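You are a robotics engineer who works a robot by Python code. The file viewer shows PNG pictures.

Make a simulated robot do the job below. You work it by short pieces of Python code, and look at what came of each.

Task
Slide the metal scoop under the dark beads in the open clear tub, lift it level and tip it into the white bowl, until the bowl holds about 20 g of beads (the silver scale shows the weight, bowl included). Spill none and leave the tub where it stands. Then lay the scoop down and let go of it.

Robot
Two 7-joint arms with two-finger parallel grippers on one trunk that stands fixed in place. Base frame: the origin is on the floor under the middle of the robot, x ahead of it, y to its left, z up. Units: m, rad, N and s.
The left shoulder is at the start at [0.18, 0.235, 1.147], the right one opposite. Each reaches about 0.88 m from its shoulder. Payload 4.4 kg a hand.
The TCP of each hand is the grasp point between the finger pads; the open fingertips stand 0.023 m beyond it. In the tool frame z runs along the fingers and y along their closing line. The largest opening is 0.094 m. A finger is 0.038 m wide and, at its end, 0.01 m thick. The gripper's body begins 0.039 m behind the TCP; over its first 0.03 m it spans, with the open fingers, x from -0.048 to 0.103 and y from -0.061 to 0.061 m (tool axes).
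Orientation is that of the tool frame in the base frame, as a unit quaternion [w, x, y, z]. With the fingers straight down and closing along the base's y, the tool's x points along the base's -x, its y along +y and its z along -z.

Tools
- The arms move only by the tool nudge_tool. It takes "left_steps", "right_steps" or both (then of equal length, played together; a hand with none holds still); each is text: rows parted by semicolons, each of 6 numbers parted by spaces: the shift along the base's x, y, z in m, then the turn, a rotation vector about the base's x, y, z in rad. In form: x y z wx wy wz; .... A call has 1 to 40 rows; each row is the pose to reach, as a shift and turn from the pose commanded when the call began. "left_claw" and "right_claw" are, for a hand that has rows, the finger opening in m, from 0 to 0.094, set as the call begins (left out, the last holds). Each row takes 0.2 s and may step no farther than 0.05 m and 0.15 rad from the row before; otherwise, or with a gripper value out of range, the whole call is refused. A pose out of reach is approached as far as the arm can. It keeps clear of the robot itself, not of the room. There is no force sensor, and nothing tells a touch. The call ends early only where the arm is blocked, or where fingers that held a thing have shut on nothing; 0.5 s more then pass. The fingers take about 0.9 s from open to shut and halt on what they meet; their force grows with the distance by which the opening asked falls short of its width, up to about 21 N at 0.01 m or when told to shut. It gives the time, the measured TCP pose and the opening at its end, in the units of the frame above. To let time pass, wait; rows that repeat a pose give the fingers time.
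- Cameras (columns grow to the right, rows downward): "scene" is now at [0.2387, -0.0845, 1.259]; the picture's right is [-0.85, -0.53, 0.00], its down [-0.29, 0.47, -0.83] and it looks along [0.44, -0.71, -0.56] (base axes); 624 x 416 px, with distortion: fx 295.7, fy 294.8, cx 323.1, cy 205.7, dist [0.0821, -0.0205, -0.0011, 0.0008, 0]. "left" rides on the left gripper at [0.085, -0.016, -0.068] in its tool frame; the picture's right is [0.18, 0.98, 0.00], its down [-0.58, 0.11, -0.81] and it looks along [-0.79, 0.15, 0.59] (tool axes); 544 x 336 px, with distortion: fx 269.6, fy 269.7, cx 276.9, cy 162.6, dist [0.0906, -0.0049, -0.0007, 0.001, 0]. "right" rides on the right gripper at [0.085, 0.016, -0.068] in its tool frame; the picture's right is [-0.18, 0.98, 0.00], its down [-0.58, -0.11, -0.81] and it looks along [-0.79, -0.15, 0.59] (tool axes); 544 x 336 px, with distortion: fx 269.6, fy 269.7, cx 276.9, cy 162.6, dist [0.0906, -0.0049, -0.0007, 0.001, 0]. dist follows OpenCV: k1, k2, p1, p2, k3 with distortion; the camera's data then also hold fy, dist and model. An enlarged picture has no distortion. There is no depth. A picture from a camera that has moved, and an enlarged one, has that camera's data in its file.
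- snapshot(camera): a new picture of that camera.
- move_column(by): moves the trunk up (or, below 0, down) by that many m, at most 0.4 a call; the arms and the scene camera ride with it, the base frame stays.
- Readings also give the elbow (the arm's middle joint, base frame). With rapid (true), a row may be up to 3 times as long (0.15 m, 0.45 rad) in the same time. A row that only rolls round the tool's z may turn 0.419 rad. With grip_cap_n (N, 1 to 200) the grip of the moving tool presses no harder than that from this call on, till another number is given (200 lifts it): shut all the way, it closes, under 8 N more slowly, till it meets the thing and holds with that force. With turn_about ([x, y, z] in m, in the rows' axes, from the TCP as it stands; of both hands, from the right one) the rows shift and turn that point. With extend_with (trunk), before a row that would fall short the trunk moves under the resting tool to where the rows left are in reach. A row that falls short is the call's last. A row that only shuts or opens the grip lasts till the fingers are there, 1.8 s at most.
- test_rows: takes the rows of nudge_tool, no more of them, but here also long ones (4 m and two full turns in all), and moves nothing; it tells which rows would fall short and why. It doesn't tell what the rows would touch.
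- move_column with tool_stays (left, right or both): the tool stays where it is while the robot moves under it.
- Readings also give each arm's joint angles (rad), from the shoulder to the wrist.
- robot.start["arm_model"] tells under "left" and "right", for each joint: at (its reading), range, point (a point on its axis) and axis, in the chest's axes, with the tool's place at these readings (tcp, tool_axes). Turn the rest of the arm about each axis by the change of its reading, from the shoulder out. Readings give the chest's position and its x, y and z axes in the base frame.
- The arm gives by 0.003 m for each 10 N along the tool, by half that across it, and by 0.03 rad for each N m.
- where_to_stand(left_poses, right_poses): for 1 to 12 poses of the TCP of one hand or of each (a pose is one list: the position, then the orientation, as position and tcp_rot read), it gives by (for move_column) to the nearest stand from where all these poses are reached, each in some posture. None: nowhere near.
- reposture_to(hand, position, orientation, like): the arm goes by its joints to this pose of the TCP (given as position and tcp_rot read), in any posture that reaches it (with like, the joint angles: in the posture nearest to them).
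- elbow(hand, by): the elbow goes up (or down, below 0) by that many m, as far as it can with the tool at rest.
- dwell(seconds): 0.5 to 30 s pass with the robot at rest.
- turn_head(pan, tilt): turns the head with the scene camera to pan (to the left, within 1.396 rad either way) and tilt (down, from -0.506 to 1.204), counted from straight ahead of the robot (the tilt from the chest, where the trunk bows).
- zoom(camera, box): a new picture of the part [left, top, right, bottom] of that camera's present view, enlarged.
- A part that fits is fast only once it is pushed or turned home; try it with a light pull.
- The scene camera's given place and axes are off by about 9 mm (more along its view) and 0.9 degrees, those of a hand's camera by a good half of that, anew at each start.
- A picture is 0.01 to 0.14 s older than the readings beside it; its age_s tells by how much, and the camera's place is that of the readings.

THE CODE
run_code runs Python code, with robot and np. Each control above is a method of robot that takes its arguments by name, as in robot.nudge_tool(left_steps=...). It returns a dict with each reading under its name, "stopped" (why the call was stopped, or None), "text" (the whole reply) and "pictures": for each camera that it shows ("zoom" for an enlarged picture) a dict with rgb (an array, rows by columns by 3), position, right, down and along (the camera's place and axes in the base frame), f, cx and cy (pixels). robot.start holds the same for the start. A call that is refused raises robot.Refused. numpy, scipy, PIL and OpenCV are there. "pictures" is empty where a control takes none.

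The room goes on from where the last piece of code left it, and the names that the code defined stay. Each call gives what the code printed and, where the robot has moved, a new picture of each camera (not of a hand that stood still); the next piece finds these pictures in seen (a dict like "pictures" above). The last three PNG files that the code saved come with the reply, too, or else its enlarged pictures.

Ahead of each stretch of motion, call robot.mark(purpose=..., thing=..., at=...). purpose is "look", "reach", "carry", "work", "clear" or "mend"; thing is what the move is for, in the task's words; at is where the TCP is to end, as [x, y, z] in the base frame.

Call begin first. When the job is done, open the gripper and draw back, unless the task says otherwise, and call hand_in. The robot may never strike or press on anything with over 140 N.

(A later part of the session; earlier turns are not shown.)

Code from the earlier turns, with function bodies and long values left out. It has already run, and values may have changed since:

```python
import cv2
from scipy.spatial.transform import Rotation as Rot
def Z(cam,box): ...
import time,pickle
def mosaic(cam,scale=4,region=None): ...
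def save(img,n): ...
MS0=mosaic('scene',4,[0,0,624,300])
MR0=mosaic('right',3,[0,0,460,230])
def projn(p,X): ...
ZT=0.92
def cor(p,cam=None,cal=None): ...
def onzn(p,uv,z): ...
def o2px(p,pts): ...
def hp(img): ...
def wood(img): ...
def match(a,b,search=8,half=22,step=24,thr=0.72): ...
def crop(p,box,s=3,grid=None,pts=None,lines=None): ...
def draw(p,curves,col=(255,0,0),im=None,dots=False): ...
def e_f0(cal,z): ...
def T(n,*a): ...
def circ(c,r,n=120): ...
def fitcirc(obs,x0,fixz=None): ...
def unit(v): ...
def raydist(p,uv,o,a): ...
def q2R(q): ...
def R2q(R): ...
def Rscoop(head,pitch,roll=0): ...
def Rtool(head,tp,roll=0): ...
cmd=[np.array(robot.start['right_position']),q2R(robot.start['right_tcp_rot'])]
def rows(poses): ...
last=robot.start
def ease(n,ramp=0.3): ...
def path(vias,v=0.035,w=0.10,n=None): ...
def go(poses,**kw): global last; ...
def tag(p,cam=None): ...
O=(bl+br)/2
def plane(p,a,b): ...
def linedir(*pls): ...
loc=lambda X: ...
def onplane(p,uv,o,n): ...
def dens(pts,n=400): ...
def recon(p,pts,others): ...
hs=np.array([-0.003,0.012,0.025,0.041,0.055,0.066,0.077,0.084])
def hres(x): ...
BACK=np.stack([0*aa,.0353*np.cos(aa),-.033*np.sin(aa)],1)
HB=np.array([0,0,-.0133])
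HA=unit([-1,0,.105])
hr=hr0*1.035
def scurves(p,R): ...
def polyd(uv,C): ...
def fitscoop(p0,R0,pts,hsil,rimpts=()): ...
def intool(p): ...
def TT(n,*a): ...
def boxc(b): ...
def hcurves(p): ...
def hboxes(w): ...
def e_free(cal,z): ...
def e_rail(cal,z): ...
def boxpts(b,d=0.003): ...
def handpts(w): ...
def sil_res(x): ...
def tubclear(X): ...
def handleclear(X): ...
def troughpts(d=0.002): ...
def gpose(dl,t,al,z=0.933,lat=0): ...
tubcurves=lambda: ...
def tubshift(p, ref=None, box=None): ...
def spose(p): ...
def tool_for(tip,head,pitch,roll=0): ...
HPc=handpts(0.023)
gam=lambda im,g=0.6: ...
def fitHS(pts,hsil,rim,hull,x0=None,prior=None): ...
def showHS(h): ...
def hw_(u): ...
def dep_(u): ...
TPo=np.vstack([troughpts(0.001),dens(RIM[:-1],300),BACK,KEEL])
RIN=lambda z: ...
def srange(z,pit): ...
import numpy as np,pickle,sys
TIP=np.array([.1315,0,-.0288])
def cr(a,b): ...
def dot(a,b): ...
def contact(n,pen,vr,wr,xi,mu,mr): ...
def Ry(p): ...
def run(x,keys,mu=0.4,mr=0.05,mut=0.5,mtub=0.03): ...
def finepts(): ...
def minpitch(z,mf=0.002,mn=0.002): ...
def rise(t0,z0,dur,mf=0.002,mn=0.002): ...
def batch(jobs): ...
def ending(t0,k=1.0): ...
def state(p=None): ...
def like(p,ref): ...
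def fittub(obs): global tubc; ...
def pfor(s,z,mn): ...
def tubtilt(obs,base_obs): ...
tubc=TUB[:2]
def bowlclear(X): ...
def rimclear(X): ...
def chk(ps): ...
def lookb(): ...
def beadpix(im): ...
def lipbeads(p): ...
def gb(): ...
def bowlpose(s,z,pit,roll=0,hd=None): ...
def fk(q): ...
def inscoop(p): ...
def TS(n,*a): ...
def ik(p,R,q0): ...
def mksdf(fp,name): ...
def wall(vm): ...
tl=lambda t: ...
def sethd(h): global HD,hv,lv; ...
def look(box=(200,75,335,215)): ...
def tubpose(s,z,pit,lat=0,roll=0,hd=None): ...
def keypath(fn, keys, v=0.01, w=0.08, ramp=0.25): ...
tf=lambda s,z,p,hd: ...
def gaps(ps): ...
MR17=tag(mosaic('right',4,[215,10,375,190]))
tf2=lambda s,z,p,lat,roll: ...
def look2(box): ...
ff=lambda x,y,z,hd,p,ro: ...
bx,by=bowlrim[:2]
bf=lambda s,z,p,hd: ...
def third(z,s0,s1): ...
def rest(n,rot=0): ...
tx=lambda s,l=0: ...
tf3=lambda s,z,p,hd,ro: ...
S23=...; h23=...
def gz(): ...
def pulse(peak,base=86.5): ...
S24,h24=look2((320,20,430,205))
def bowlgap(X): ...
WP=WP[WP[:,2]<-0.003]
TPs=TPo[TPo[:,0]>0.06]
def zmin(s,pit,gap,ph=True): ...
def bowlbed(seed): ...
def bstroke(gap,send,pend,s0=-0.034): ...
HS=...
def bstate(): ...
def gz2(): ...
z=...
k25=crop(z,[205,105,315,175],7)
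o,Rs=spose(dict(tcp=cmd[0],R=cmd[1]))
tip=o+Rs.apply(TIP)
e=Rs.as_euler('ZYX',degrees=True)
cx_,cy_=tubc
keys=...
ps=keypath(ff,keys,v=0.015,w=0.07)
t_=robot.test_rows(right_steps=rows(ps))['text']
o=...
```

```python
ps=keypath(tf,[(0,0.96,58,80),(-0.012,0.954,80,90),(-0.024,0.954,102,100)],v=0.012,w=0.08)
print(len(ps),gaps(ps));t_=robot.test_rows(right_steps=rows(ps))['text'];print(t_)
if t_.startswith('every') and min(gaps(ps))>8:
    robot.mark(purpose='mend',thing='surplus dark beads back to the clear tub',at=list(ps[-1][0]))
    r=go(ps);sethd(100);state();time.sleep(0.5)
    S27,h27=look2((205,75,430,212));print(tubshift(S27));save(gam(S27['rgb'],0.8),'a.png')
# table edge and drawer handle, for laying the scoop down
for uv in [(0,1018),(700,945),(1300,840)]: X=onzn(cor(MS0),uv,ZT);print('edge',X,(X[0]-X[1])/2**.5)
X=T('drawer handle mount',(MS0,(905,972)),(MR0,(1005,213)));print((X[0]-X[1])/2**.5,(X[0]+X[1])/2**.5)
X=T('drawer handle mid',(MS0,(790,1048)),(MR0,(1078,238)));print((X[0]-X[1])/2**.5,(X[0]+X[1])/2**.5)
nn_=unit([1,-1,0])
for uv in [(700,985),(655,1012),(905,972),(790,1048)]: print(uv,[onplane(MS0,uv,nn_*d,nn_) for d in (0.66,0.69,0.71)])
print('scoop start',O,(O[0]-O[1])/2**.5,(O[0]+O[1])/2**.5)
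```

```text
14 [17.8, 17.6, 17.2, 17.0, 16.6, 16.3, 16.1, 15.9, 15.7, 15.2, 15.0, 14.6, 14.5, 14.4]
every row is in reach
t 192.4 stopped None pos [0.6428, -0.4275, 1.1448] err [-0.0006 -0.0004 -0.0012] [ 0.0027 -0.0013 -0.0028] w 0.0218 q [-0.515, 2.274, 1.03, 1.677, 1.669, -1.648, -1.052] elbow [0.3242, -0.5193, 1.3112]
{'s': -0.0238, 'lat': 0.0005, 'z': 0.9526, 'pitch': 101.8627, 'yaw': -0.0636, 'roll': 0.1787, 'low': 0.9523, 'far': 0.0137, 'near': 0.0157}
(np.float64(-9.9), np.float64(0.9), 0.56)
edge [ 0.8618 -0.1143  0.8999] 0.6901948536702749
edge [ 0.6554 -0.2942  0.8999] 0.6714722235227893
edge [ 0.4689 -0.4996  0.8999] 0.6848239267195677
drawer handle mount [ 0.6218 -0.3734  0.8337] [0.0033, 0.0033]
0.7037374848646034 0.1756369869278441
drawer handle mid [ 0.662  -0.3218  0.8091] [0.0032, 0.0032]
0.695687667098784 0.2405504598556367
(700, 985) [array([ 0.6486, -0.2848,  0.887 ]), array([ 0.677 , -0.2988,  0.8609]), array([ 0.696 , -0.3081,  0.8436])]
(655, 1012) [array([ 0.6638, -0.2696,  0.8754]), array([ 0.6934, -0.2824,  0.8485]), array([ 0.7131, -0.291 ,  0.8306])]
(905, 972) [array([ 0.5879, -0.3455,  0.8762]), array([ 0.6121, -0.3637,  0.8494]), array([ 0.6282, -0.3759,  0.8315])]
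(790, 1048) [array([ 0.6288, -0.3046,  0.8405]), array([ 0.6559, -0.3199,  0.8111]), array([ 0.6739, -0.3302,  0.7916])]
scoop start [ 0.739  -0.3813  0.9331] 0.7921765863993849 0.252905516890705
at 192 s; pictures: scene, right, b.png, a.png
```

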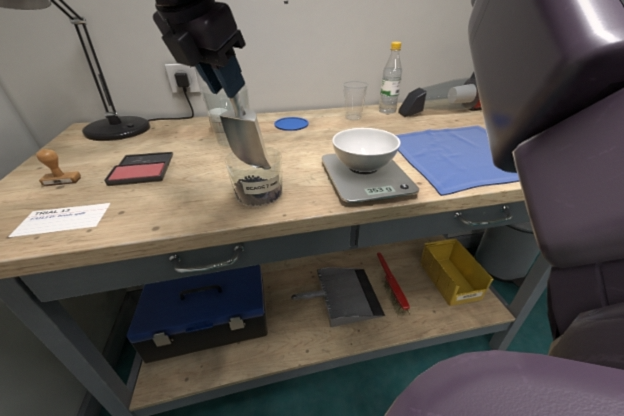

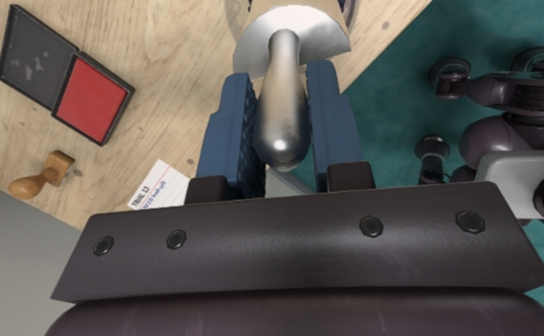

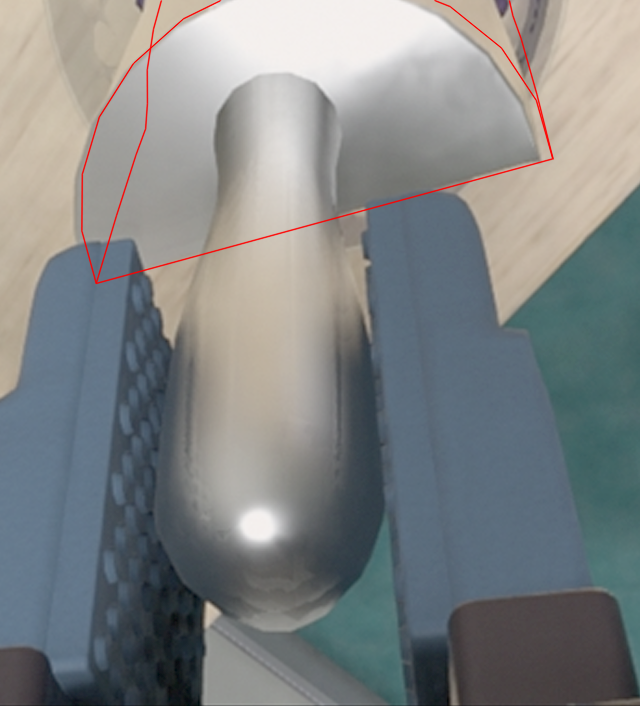

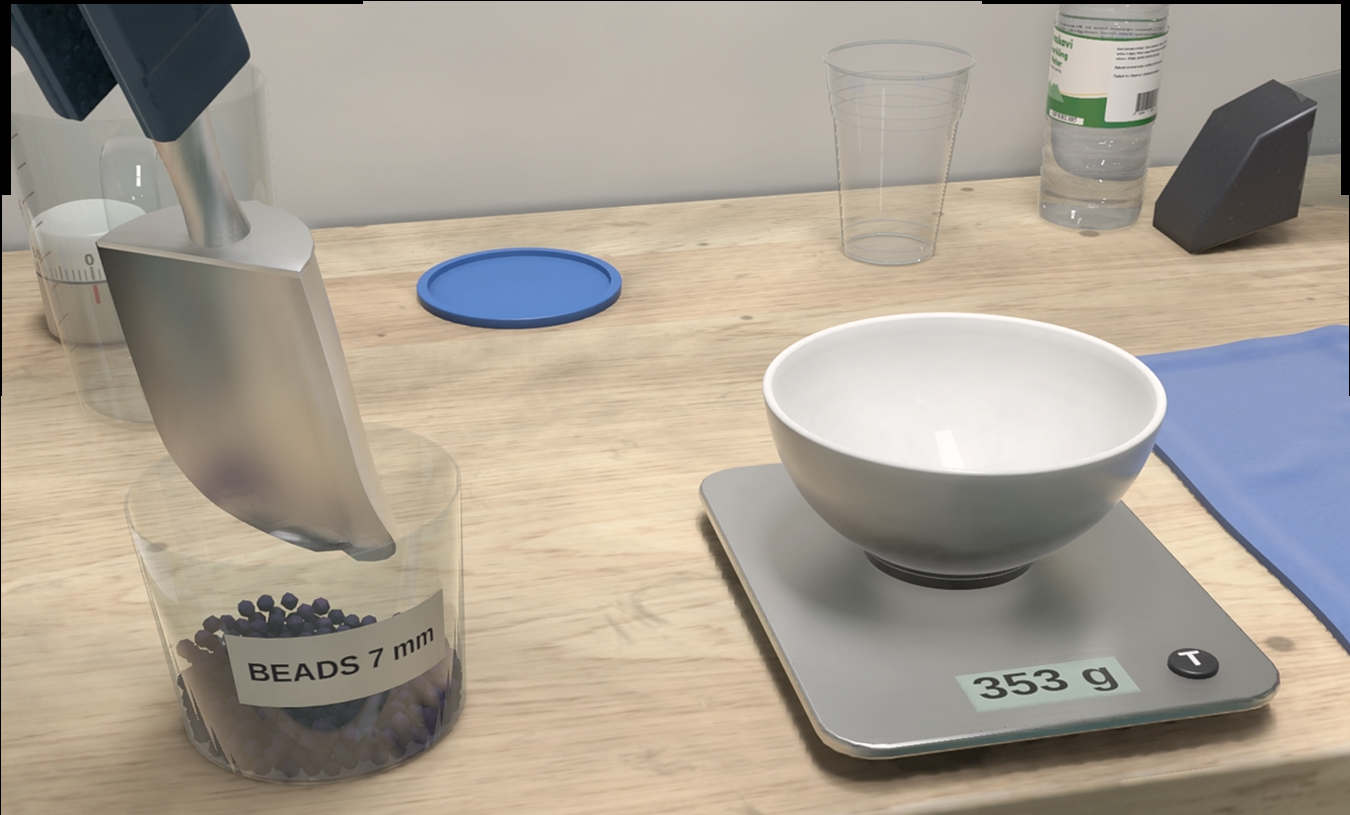

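```python
o,Rs=spose(dict(tcp=cmd[0],R=cmd[1]));tip=o+Rs.apply(TIP)
Rf=Rscoop(-42,-0.5,-11);Of=np.array([0.739,-0.381,0.9335]);tf_=Of+Rf.apply(TIP);print(tf_)
keys=[(*tip,100,102,0),(tip[0],tip[1]+0.008,0.995,92,86,0),(tip[0]+0.02,tip[1]+0.014,1.016,78,72,0),(0.76,-0.474,1.016,25,47,-3),(0.825,-0.468,0.975,-28,27,-9),(tf_[0]-0.001,tf_[1]+0.001,0.925,-42,11,-11)]
ps=keypath(ff,keys,v=0.025,w=0.115);print(len(ps),gaps(ps)[:6])
def tableclear(X):
    n=0.682-X@nn_;h=X[:,2]-ZT
    return np.where((n>0)&(h>0),np.hypot(n,h),np.maximum(n,h)).min()
pf=ff(*tf_,-42,-0.5,-11)
q=np.array(last['right_joint angles'])
for p,R in ps[::3]+[ps[-1],pf]:
    a,Rs=spose(dict(tcp=p,R=R));X=a+Rs.apply(TPo);Hh=p+R.apply(HPc);q,e=ik(p,R,q);P,_=fk(q)
    print(p,'tub %.3f hand-tub %.3f hand-table %.3f low %.3f'%(tubclear(X),tubclear(Hh),tableclear(Hh),X[:,2].min()),'wrist',P[5],'elbow',P[3],round(e,2))
print(robot.test_rows(right_steps=rows(ps+[pf]))['text'])
```

```text
[ 0.8332 -0.4732  0.9064]
32 [14.6, 15.8, 17.1, 22.6, None, None]
[ 0.644  -0.4288  1.1486] tub -0.031 hand-tub 0.131 hand-table 0.219 low 0.956 wrist [ 0.6334 -0.3641  1.2967] elbow [ 0.3237 -0.52    1.3098] 0.0
[ 0.6513 -0.4526  1.1797] tub -0.009 hand-tub 0.164 hand-table 0.252 low 0.979 wrist [ 0.6472 -0.4095  1.3358] elbow [ 0.3202 -0.5225  1.3095] 0.0
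[ 0.6604 -0.4939  1.2114] tub 0.020 hand-tub 0.200 hand-table 0.288 low 1.007 wrist [ 0.6613 -0.4882  1.3732] elbow [ 0.3225 -0.5229  1.3064] 0.0
[ 0.6696 -0.5281  1.2141] tub 0.028 hand-tub 0.201 hand-table 0.288 low 1.016 wrist [ 0.6614 -0.5542  1.3737] elbow [ 0.3239 -0.5271  1.2978] 0.0
[ 0.667  -0.5423  1.2038] tub 0.029 hand-tub 0.189 hand-table 0.275 low 1.016 wrist [ 0.6361 -0.5841  1.3572] elbow [ 0.2985 -0.5486  1.2853] 0.0
[ 0.6585 -0.5342  1.191 ] tub 0.044 hand-tub 0.175 hand-table 0.261 low 1.015 wrist [ 0.5982 -0.5746  1.3357] elbow [ 0.2581 -0.5744  1.2673] 0.0
[ 0.6502 -0.5047  1.174 ] tub 0.061 hand-tub 0.156 hand-table 0.244 low 1.013 wrist [ 0.5621 -0.527   1.3081] elbow [ 0.2261 -0.5908  1.2491] 0.0
[ 0.6576 -0.4544  1.1467] tub 0.064 hand-tub 0.129 hand-table 0.217 low 1.001 wrist [ 0.5531 -0.442   1.2698] elbow [ 0.2377 -0.5857  1.2548] 0.0
[ 0.675  -0.3995  1.1061] tub 0.056 hand-tub 0.090 hand-table 0.164 low 0.980 wrist [ 0.5665 -0.3471  1.2144] elbow [ 0.2952 -0.554   1.2774] 0.0
[ 0.6859 -0.3584  1.0446] tub 0.036 hand-tub 0.050 hand-table 0.093 low 0.950 wrist [ 0.5777 -0.2725  1.129 ] elbow [ 0.3672 -0.5051  1.2775] 0.0
[ 0.6917 -0.3401  0.9946] tub 0.037 hand-tub 0.055 hand-table 0.052 low 0.924 wrist [ 0.585  -0.2373  1.0599] elbow [ 0.4145 -0.4659  1.2575] 0.0
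[ 0.6921 -0.339   0.9911] tub 0.038 hand-tub 0.056 hand-table 0.050 low 0.922 wrist [ 0.5857 -0.235   1.055 ] elbow [ 0.4176 -0.4629  1.2556] 0.0
[ 0.6862 -0.3338  0.9326] tub 0.040 hand-tub 0.060 hand-table 0.008 low 0.900 wrist [ 0.5619 -0.241   0.9828] elbow [ 0.4264 -0.4712  1.2043] 0.73
right hand would fall short: row 33 (row 33: joint 1, 2 at its end (1 is at the shoulder); short by 0.028 m and 0.105 rad; another posture of the arm reaches the last pose; with extend_with the robot looks for a place from which the rows are in reach)
at 192 s; pictures: scene
```

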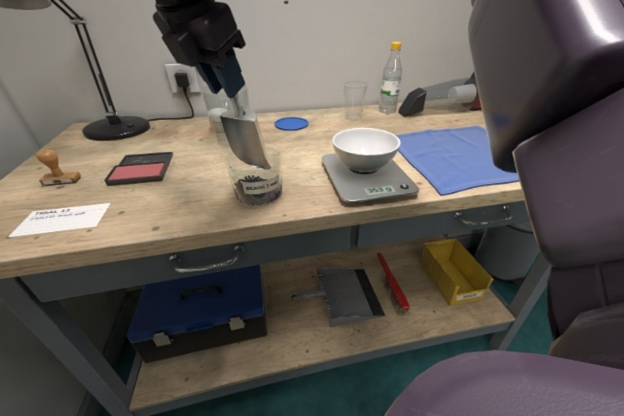

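```python
p0,R0=cmd
a0,Rs0=spose(dict(tcp=p0,R=R0)); tip=a0+Rs0.apply(TIP)
print(tip, Rs0.as_euler('ZYX',degrees=True))
sc=robot.snapshot(camera='scene')['pictures']['scene']
from PIL import Image
Image.fromarray(sc['rgb']).resize((1248,832),Image.LANCZOS).save('sc.png')
def plan(tf,hd,pend,roll=-11):
    keys=[(*tip,100,102,0),(tip[0],tip[1]+0.008,0.995,92,86,0),(tip[0]+0.02,tip[1]+0.014,1.016,78,72,0),(0.76,-0.474+(tf[1]+0.4732)*0.4,1.016,25,47,-3),(tf[0]-0.008,tf[1]+0.005,0.975,hd+14,max(27,pend+5),-9),(tf[0]-0.001,tf[1]+0.001,0.925,hd,max(11,pend+1),roll),(*tf,hd,pend,roll)]
    return keypath(ff,keys,v=0.025,w=0.115)
for tf,hd,pe in [(tf_,-42,-0.5),(tf_,-42,5),(tf_,-42,10),(tf_,-35,-0.5),(tf_+[0.008,0.02,0],-30,-0.5),(tf_+[0.012,0.03,0],-25,-0.5),(tf_+[0.02,0.0,0],-40,-0.5),(tf_+[0.02,-0.02,0],-42,-0.5),(tf_+[0.03,0.02,0],-28,-0.5)]:
    ps=plan(tf,hd,pe)
    t=robot.test_rows(right_steps=rows(ps))['text']
    print(np.round(tf,3),hd,pe,len(ps),ps[-1][0],t[:400]);print()
```

```text
[ 0.6554 -0.496   0.954 ] [ -80.   78. -180.]
[ 0.833 -0.473  0.906] -42 -0.5 34 [ 0.6862 -0.3338  0.9326] right hand would fall short: row 32, 33, 34 (row 32: joint 1, 2 at its end (1 is at the shoulder); short by 0.015 m and 0.052 rad; another posture of the arm reaches the last pose; with extend_with the robot looks for a place from which the rows are in reach)

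[ 0.833 -0.473  0.906] -42 5 34 [ 0.6888 -0.3361  0.9519] right hand would fall short: row 34 (row 34: joint 1, 2 at its end (1 is at the shoulder); short by 0.005 m and 0.017 rad; another posture of the arm reaches the last pose; with extend_with the robot looks for a place from which the rows are in reach)

[ 0.833 -0.473  0.906] -42 10 33 [ 0.6923 -0.3392  0.9691] every row is in reach

[ 0.833 -0.473  0.906] -35 -0.5 33 [ 0.6703 -0.3527  0.9326] every row is in reach

[ 0.841 -0.453  0.906] -30 -0.5 32 [ 0.6684 -0.3474  0.9326] every row is in reach

[ 0.845 -0.443  0.906] -25 -0.5 32 [ 0.6639 -0.3529  0.9326] every row is in reach

[ 0.853 -0.473  0.906] -40 -0.5 34 [ 0.7014 -0.339   0.9326] right hand would fall short: row 32, 33, 34 (row 32: joint 1, 2 at its end (1 is at the shoulder); short by 0.014 m and 0.052 rad; another posture of the arm reaches the last pose; with extend_with the robot looks for a place from which the rows are in reach)

[ 0.853 -0.493  0.906] -42 -0.5 34 [ 0.7062 -0.3538  0.9326] right hand would fall short: row 32, 33, 34 (row 32: joint 1, 2 at its end (1 is at the shoulder); short by 0.011 m and 0.035 rad; another posture of the arm reaches the last pose; with extend_with the robot looks for a place from which the rows are in reach)

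[ 0.863 -0.453  0.906] -28 -0.5 32 [ 0.6868 -0.3535  0.9326] every row is in reach
at 192 s; pictures: scene, sc.png
```

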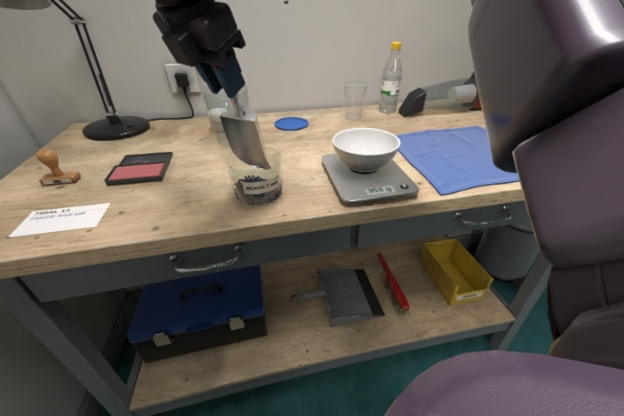

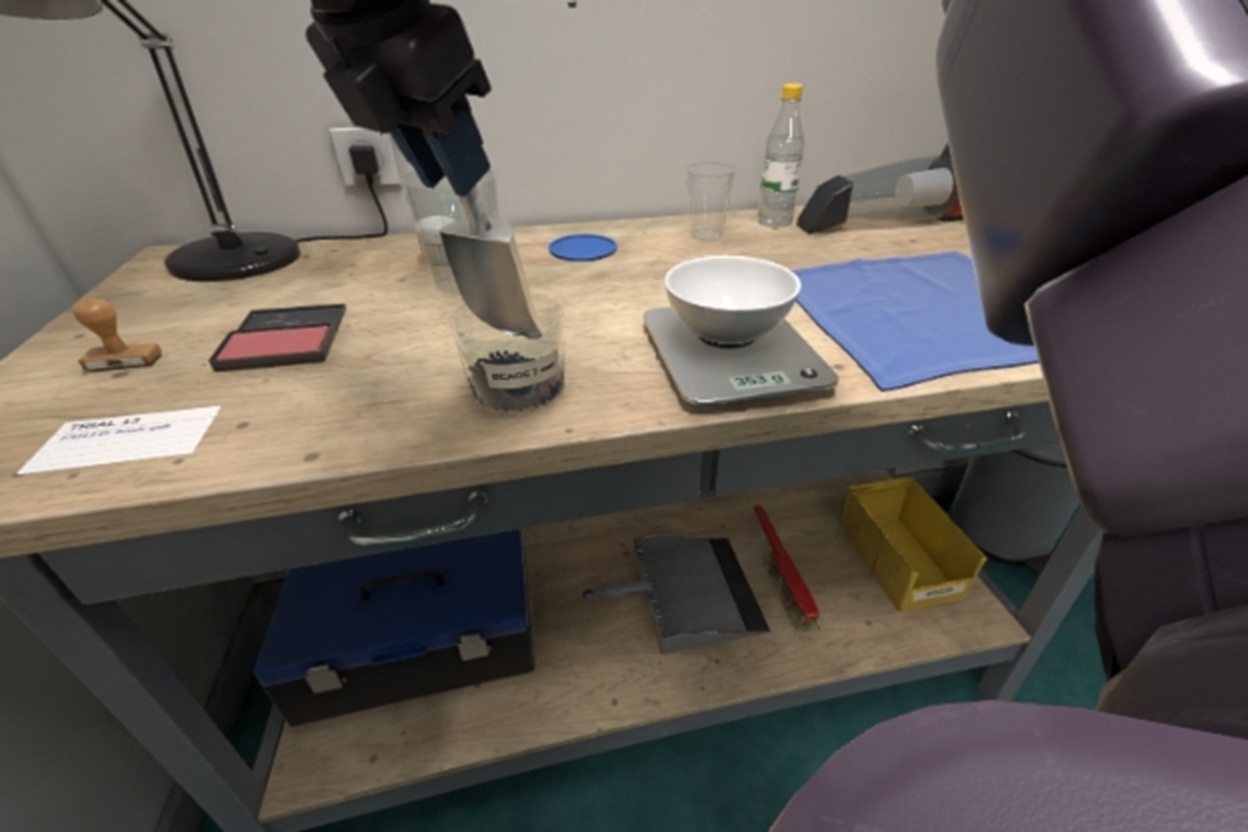

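```python
print(hboxes(0.022))
HP22=handpts(0.022);HP5=handpts(0.05)
def ev(tf,hd,pe=-0.5,roll=-11):
    ps=plan(tf,hd,pe,roll)
    p,R=ps[-1]
    zt=R.apply([0,0,1]); back=-np.array([zt[0],zt[1],0]);back/=np.linalg.norm(back)
    ret=[(p+back*0.02+[0,0,0.006],R),(p+back*0.045+[0,0,0.03],R),(p+back*0.06+[0,0,0.07],R),(p+back*0.07+[0,0,0.11],R)]
    t=robot.test_rows(right_steps=rows(ps+ret))['text']
    a,Rs=spose(dict(tcp=p,R=R))
    tc=min(tubclear(p_+R_.apply(HP22)) for p_,R_ in ps);tb=min(tableclear(p_+R_.apply(HP22)) for p_,R_ in ps)
    S=[(lambda a,Rs:a+Rs.apply(TPo))(*spose(dict(tcp=p_,R=R_))) for p_,R_ in ps]
    print(np.round(tf,3),hd,len(ps),'tcp',p,'origin',a,'| hand tub %.3f table %.3f | open tub %.3f table %.3f'%(tc,tb,tubclear(p+R.apply(HP5)),tableclear(p+R.apply(HP5))),'ink %.3f'%min(np.linalg.norm(X[:,:2]-[0.868,-0.394],axis=1).min() for X in S),'jug %.3f'%min(np.linalg.norm(X[:,:2]-[0.851,-0.601],axis=1).min() for X in S),'zmin',S[-1][:,2].min(),t[:200])
    return ps
for tf,hd in [(tf_,-35),(tf_+[0.008,0.005,0],-35),(tf_+[0.01,0.01,0],-33),(tf_+[0.015,0.01,0],-32),(tf_+[0.012,0.012,0],-31)]:
    ps=ev(tf,hd)
print(gaps(ps))
```

```text
[((-0.019, 0.019), (0.011, 0.020999999999999998), (0, 0.023)), ((-0.019, 0.019), (-0.020999999999999998, -0.011), (0, 0.023)), ((-0.019, 0.019), (0.011, 0.025), (-0.056, 0)), ((-0.019, 0.019), (-0.025, -0.011), (-0.056, 0)), ((-0.026, 0.026), (-0.047, 0.047), (-0.056, -0.039)), ((-0.048, 0.026), (-0.048, 0.048), (-0.088, -0.056)), ((0.078, 0.113), (0, 0.036), (-0.097, -0.057)), ((0.026, 0.1), (-0.005, 0.028), (-0.105, -0.075)), ((-0.04, 0.04), (-0.04, 0.04), (-0.11, -0.088))]
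[ 0.833 -0.473  0.906] -35 33 tcp [ 0.6703 -0.3527  0.9326] origin [ 0.7285 -0.3932  0.9335] | hand tub 0.033 table 0.008 | open tub 0.027 table 0.007 ink 0.047 jug 0.113 zmin 0.9004150416136871 every row is in reach
[ 0.841 -0.468  0.906] -35 33 tcp [ 0.6783 -0.3477  0.9326] origin [ 0.7365 -0.3882  0.9335] | hand tub 0.039 table 0.008 | open tub 0.034 table 0.007 ink 0.037 jug 0.114 zmin 0.9004150416136871 every row is in reach
[ 0.843 -0.463  0.906] -33 33 tcp [ 0.6762 -0.3485  0.9326] origin [ 0.7357 -0.3869  0.9335] | hand tub 0.038 table 0.008 | open tub 0.033 table 0.007 ink 0.034 jug 0.117 zmin 0.9004150416136871 every row is in reach
[ 0.848 -0.463  0.906] -32 33 tcp [ 0.6792 -0.3514  0.9326] origin [ 0.7394 -0.3888  0.9335] | hand tub 0.037 table 0.008 | open tub 0.032 table 0.007 ink 0.031 jug 0.116 zmin 0.9004150416136871 every row is in reach
[ 0.845 -0.461  0.906] -31 33 tcp [ 0.6743 -0.3524  0.9326] origin [ 0.7351 -0.3887  0.9335] | hand tub 0.035 table 0.008 | open tub 0.029 table 0.007 ink 0.032 jug 0.118 zmin 0.900415041613687 every row is in reach
[14.5, 15.6, 17.0, 21.4, 35.2, None, None, None, None, None, None, None, None, None, None, None, None, None, None, None, None, None, None, -134.4, -141.2, -146.4, -150.7, -153.3, -154.1, -154.6, -154.8, -154.8, -154.9]
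at 192 s; pictures: scene
```

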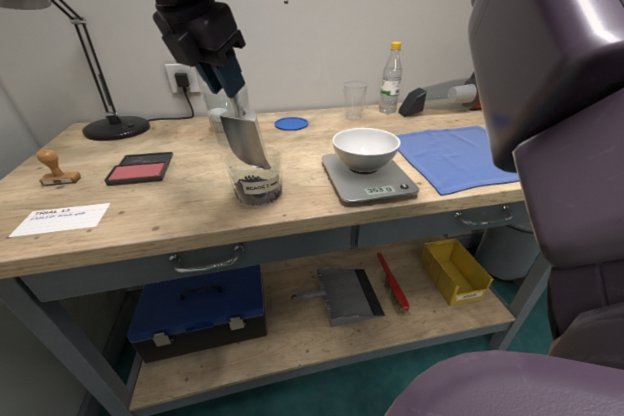

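```python
tf2=tf_+[0.003,0.004,0];hd2=-35
keys=[(*tip,100,102,0),(tip[0],tip[1]+0.008,0.995,92,86,0),(tip[0]+0.02,tip[1]+0.014,1.016,78,72,0),(0.76,-0.473,1.016,27,47,-3),(tf2[0]-0.008,tf2[1]+0.004,0.972,-21,24,-9),(tf2[0],tf2[1],0.922,hd2,5,-11)]
ps=keypath(ff,keys,v=0.025,w=0.115)
pf=ff(*tf2,hd2,-0.5,-11)
for b in hboxes(0.022): print(b, round(tableclear(pf[0]+pf[1].apply(boxpts(b))),4))
t=robot.test_rows(right_steps=rows(ps+[pf]))['text'];print(len(ps),t,gaps(ps))
S=[(lambda a,Rs:a+Rs.apply(TPo))(*spose(dict(tcp=p_,R=R_))) for p_,R_ in ps]
print([round(tubclear(X),3) for X in S])
print([round(tubclear(p_+R_.apply(HP22)),3) for p_,R_ in ps])
P=[cmd]+ps
print(max(np.linalg.norm(a[0]-b[0]) for a,b in zip(P[:-1],P[1:])),max((a[1]*b[1].inv()).magnitude() for a,b in zip(P[:-1],P[1:])))
if 'every row is in reach' in t:
    robot.mark(purpose='carry',thing='metal scoop',at=[float(v) for v in pf[0]])
    r=go(ps)
```

```text
((-0.019, 0.019), (0.011, 0.020999999999999998), (0, 0.023)) 0.008
((-0.019, 0.019), (-0.020999999999999998, -0.011), (0, 0.023)) 0.0101
((-0.019, 0.019), (0.011, 0.025), (-0.056, 0)) 0.0124
((-0.019, 0.019), (-0.025, -0.011), (-0.056, 0)) 0.0148
((-0.026, 0.026), (-0.047, 0.047), (-0.056, -0.039)) 0.0147
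((-0.048, 0.026), (-0.048, 0.048), (-0.088, -0.056)) 0.0248
((0.078, 0.113), (0, 0.036), (-0.097, -0.057)) 0.0296
((0.026, 0.1), (-0.005, 0.028), (-0.105, -0.075)) 0.04
((-0.04, 0.04), (-0.04, 0.04), (-0.11, -0.088)) 0.0485
32 every row is in reach [14.6, 15.6, 17.1, 22.6, None, None, None, None, None, None, None, None, None, None, None, None, None, None, None, None, None, None, None, -122.0, -129.0, -134.1, -138.3, -141.6, -143.9, -145.2, -145.9, -146.1]
[np.float64(-0.031), np.float64(-0.027), np.float64(-0.019), np.float64(-0.009), np.float64(0.001), np.float64(0.01), np.float64(0.019), np.float64(0.026), np.float64(0.028), np.float64(0.028), np.float64(0.028), np.float64(0.028), np.float64(0.029), np.float64(0.033), np.float64(0.038), np.float64(0.044), np.float64(0.051), np.float64(0.057), np.float64(0.061), np.float64(0.064), np.float64(0.064), np.float64(0.061), np.float64(0.057), np.float64(0.051), np.float64(0.044), np.float64(0.035), np.float64(0.026), np.float64(0.022), np.float64(0.023), np.float64(0.026), np.float64(0.028), np.float64(0.029)]
[np.float64(0.131), np.float64(0.139), np.float64(0.15), np.float64(0.164), np.float64(0.177), np.float64(0.189), np.float64(0.199), np.float64(0.205), np.float64(0.205), np.float64(0.201), np.float64(0.198), np.float64(0.194), np.float64(0.19), np.float64(0.185), np.float64(0.18), np.float64(0.175), np.float64(0.169), np.float64(0.162), np.float64(0.154), np.float64(0.144), np.float64(0.133), np.float64(0.12), np.float64(0.105), np.float64(0.089), np.float64(0.071), np.float64(0.052), np.float64(0.034), np.float64(0.028), np.float64(0.033), np.float64(0.038), np.float64(0.041), np.float64(0.042)]
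0.026936152877201677 0.1151624229736868
t 199.2 stopped None pos [0.6745, -0.3502, 0.9672] err [-0.0016  0.0005 -0.0003] [ 0.0031 -0.003  -0.0021] w 0.0214 q [-0.977, 2.52, 0.934, 2.025, 0.398, -1.517, 2.253] elbow [0.4109, -0.4742, 1.2413]
at 199 s; pictures: scene, right
```

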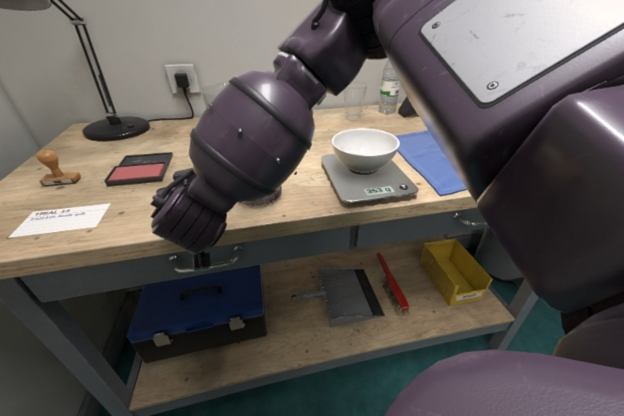

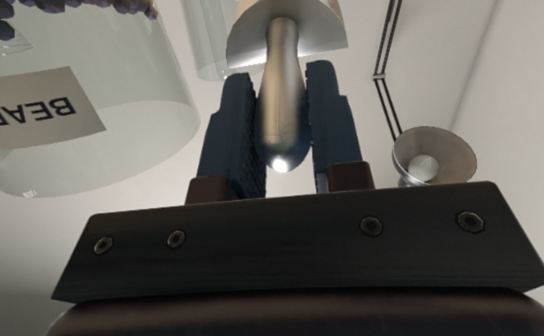

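```python
h=like(tag(Z('right',[190,0,390,190]),'right'),MR17)
print(h['rgb'].shape,h['position'])
save(np.hstack([gam(h['rgb']),draw(h,scurves(*spose(h)),im=gam(h['rgb']).copy())]),'b.png')
S=tag(mosaic('scene',4,[100,130,300,290]))
save(gam(S['rgb'],0.7),'a.png')
```

```text
(706, 640, 3) [ 0.6094 -0.2877  0.906 ]
at 199 s; pictures: b.png, a.png
```

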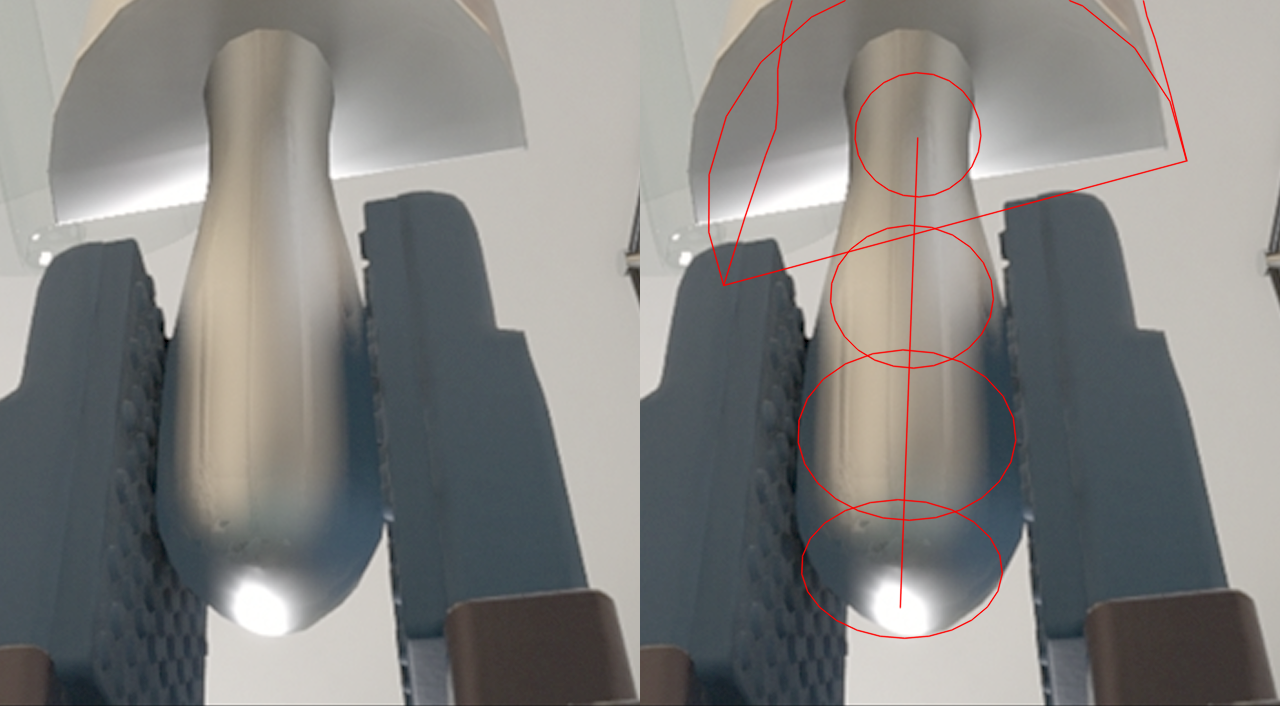

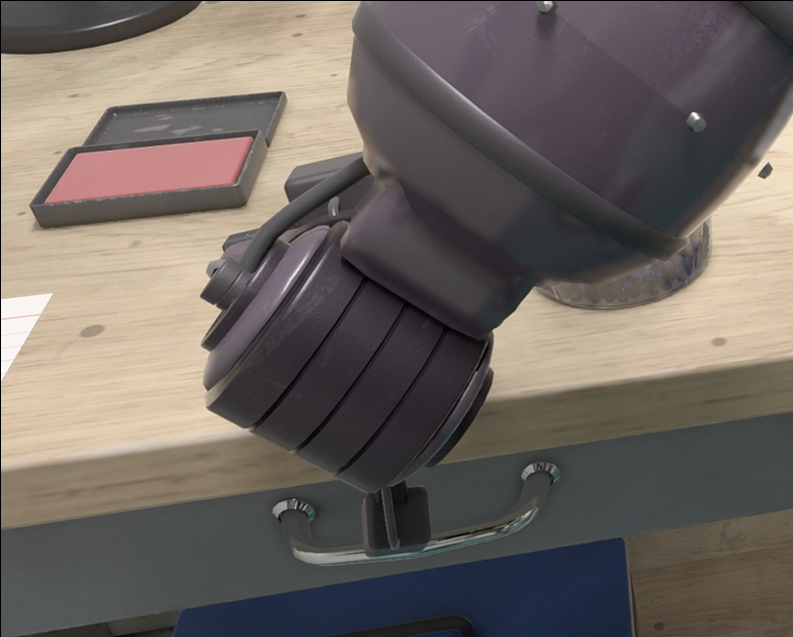

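```python
from scipy.optimize import least_squares
print(BACK[[0,-1]],BACK.shape,HB,HA,hs,hr)
c=cor(h)
a,Rs=spose(h)
i0=np.argmin(BACK[:,1]-BACK[:,2]);i1=np.argmax(BACK[:,1]+BACK[:,2])
print(projn(c,a+Rs.apply(BACK[[i0,i1]])))
n_=np.cross(HA,[0,1,0]); n_=n_*np.sign(-n_[2])
piv=HB+HA*0.07
def model(x):
    dR=Rot.from_euler('ZYX',x[:3],degrees=True)
    R2=HS[1]*dR; p2=HS[0]+HS[1].apply(piv)-R2.apply(piv)+np.array([x[3],0,x[4]])*1e-3
    return p2,R2
ang=np.linspace(0,2*np.pi,60)
def res(x):
    p2,R2=model(x);a=h['tcp']+h['R'].apply(p2);Rs=h['R']*R2
    uv=projn(c,a+Rs.apply(BACK[[i0,i1]]));uv=uv[np.argsort(uv[:,0])]
    circ=projn(c,a+Rs.apply(HB+hr[0]*(np.outer(np.cos(ang),[0,1,0])+np.outer(np.sin(ang),n_))))
    end=projn(c,a+Rs.apply(HB+HA*hs[7]+hr[7]*(np.outer(np.cos(ang),[0,1,0])+np.outer(np.sin(ang),n_))))
    return np.r_[(uv-[[57,222],[526,148]]).ravel(),circ[:,1].min()-30,circ[:,0].min()-204,circ[:,0].max()-334,end[:,1].max()-636,x[3]*1.5,x[4]*1.5]
s=least_squares(res,np.zeros(5));print(s.x,s.fun)
p2,R2=model(s.x);a=h['tcp']+h['R'].apply(p2);Rs=h['R']*R2
print(a,Rs.as_euler('ZYX',degrees=True),a+Rs.apply(TIP),(a+Rs.apply(TPo))[:,2].min())
save(draw(h,scurves(a,Rs),im=gam(h['rgb']).copy()),'b.png')
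z=Z('scene',[250,135,354,204]);save(z['rgb'],'a.png')
```

```text
[[ 0.      0.0353 -0.    ]
 [ 0.     -0.0353 -0.    ]] (13, 3) [ 0.      0.     -0.0133] [-0.9945  0.      0.1044] [-0.003  0.012  0.025  0.041  0.055  0.066  0.077  0.084] [0.0088 0.0072 0.008  0.0093 0.0106 0.0108 0.0106 0.0088]
[[ 83.1917 285.0362]
 [546.2899 160.4194]]
[-0.3332  5.8978  7.1286 -2.3077  1.9747] [-3.5922  0.6396  3.8388 -0.2493  0.5958  0.9128 -1.2517 -0.6466 -3.4615  2.9621]
[ 0.7328 -0.3939  0.9561] [-36.5509  10.69    -3.8076] [ 0.8312 -0.4692  0.9035] 0.90056944684477
at 199 s; pictures: b.png, a.png
```

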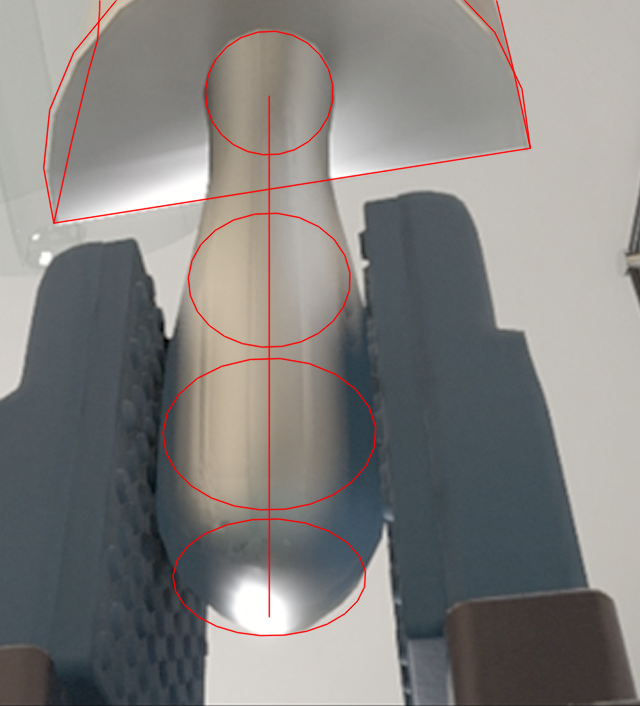

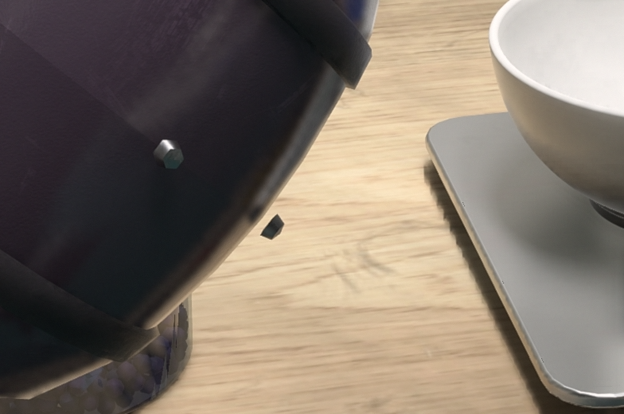

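```python
pl=(np.array([0.671,-0.347,0.9325]),pf[1])
ps=path([pl],v=0.008,w=0.04)
t=robot.test_rows(right_steps=rows(ps))['text'];print(len(ps),t,tubclear(pl[0]+pl[1].apply(HP5)),tableclear(pl[0]+pl[1].apply(HP5)))
if 'every row is in reach' in t:
    robot.mark(purpose='carry',thing='metal scoop',at=[float(v) for v in pl[0]])
    r=go(ps)
    h=like(tag(Z('right',[190,0,390,190]),'right'),MR17)
    save(np.hstack([gam(h['rgb']),draw(h,scurves(*spose(h)),im=gam(h['rgb']).copy())]),'b.png')
```

```text
6 every row is in reach 0.032385594429557574 0.006938467295078965
t 200.8 stopped None pos [0.671, -0.3484, 0.9331] err [ 0.     -0.0014  0.0006] [ 0.0011 -0.0003 -0.0049] w 0.0214 q [-1.152, 2.559, 1.021, 1.99, 0.246, -1.635, 2.292] elbow [0.4253, -0.4732, 1.2045]
at 201 s; pictures: scene, right, b.png
```

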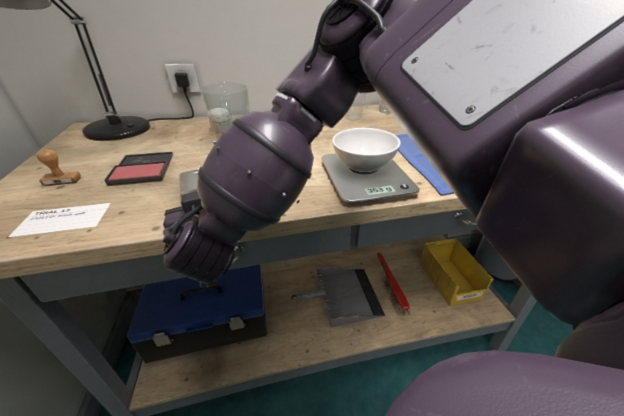

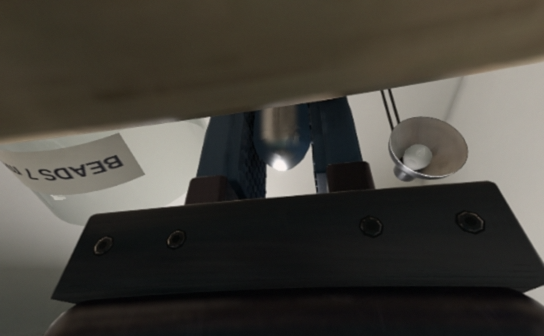

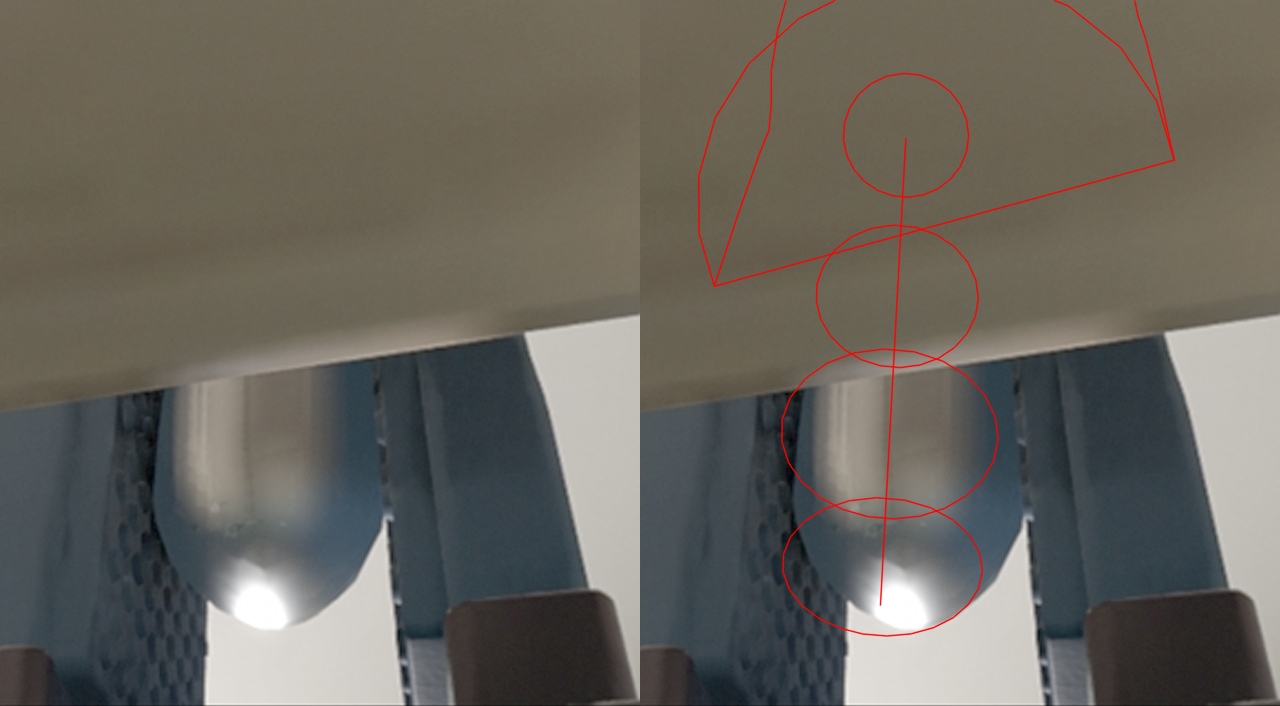

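```python
p,R=cmd
back=-np.array([np.cos(np.radians(-35)),np.sin(np.radians(-35)),0])
print(R.apply([0,0,1]))
Re=Rtool(-38,55)
from scipy.spatial.transform import Slerp
sl=Slerp([0,1],Rot.concatenate([R,Re]))
vias=[(p+back*0.012+[0,0,0.03],sl(0.08)),(p+back*0.03+[0,0,0.09],sl(0.45)),(p+back*0.04+[0,0,0.19],Re)]
ps=path(vias,v=0.025,w=0.1)
HP6=handpts(0.06)
print(len(ps),robot.test_rows(right_steps=rows(ps))['text'])
print([round(float(tableclear(p_+R_.apply(HP6))),3) for p_,R_ in ps]);print([round(float(tubclear(p_+R_.apply(HP6))),3) for p_,R_ in ps]);print(ps[-1][0])
```

```text
[ 0.7797 -0.5921 -0.2039]
11 every row is in reach
[0.012, 0.026, 0.045, 0.064, 0.084, 0.105, 0.126, 0.149, 0.171, 0.187, 0.193]
[0.028, 0.03, 0.032, 0.037, 0.046, 0.057, 0.072, 0.089, 0.108, 0.121, 0.126]
[ 0.6382 -0.3241  1.1225]
at 201 s; pictures: scene
```

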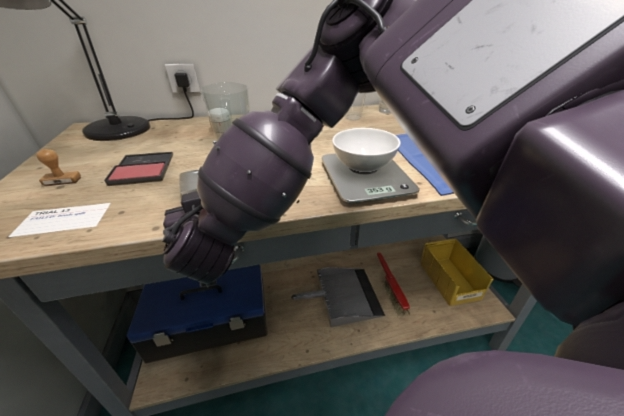

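```python
robot.mark(purpose='clear',thing='metal scoop',at=[float(v) for v in ps[-1][0]])
r=go([(p,R)],right_claw=0.06)
if r['right_width']>0.045:
    r=go(ps)
```

```text
t 201.8 stopped None pos [0.6709, -0.3469, 0.9323] err [-0.0001  0.0001 -0.0002] [ 0.0026 -0.0007 -0.0038] w 0.0602 q [-1.152, 2.56, 1.019, 1.988, 0.246, -1.635, 2.293] elbow [0.4253, -0.4732, 1.2045]
t 204.5 stopped None pos [0.6399, -0.3243, 1.1221] err [ 0.0017 -0.0002 -0.0004] [-0.0015  0.0013 -0.0014] w 0.0602 q [-0.716, 2.271, 1.309, 1.997, 1.36, -1.468, 1.663] elbow [0.333, -0.5236, 1.2921]
at 205 s; pictures: scene, right
```

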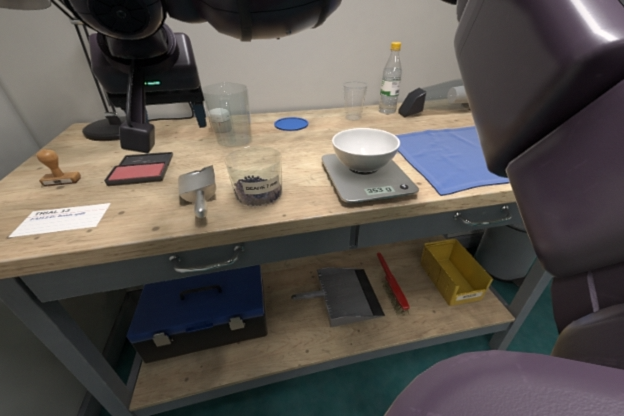

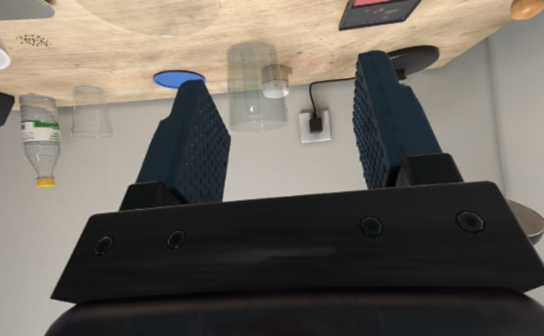

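```python
z1=Z('scene',[160,140,300,233])
r=robot.dwell(seconds=3)
z2=Z('scene',[160,140,300,233])
zs=Z('scene',[320,124,436,201])
d=np.abs(z1['rgb'].astype(float)-z2['rgb']).mean(2)
print(z1['rgb'].shape,zs['rgb'].shape,d.mean(),np.percentile(d,99.9),r['t'])
R_=lambda im:cv2.resize(im,(624,416))
save(np.vstack([np.hstack([R_(z1['rgb']),R_(z2['rgb'])]),np.hstack([R_(np.clip(np.dstack([d]*3)*4,0,255).astype(np.uint8)),R_(zs['rgb'])])]),'a.png')
M1=mosaic('scene',3,[0,60,560,416]);print(M1['rgb'].shape)
save(gam(M1['rgb'],0.75),'b.png')
s_=M1['f']/MS0['f'];A=np.array([[s_,0,M1['cx']-s_*MS0['cx']],[0,s_,M1['cy']-s_*MS0['cy']]])
M0=cv2.warpAffine(MS0['rgb'],A,M1['rgb'].shape[1::-1],flags=cv2.INTER_AREA)
save(gam(M0,0.75),'c.png')
```

```text
(414, 624, 3) (414, 624, 3) 1.68155425492382 26.0 207.5
(1046, 1624, 3)
at 208 s; pictures: scene, a.png, b.png, c.png
```

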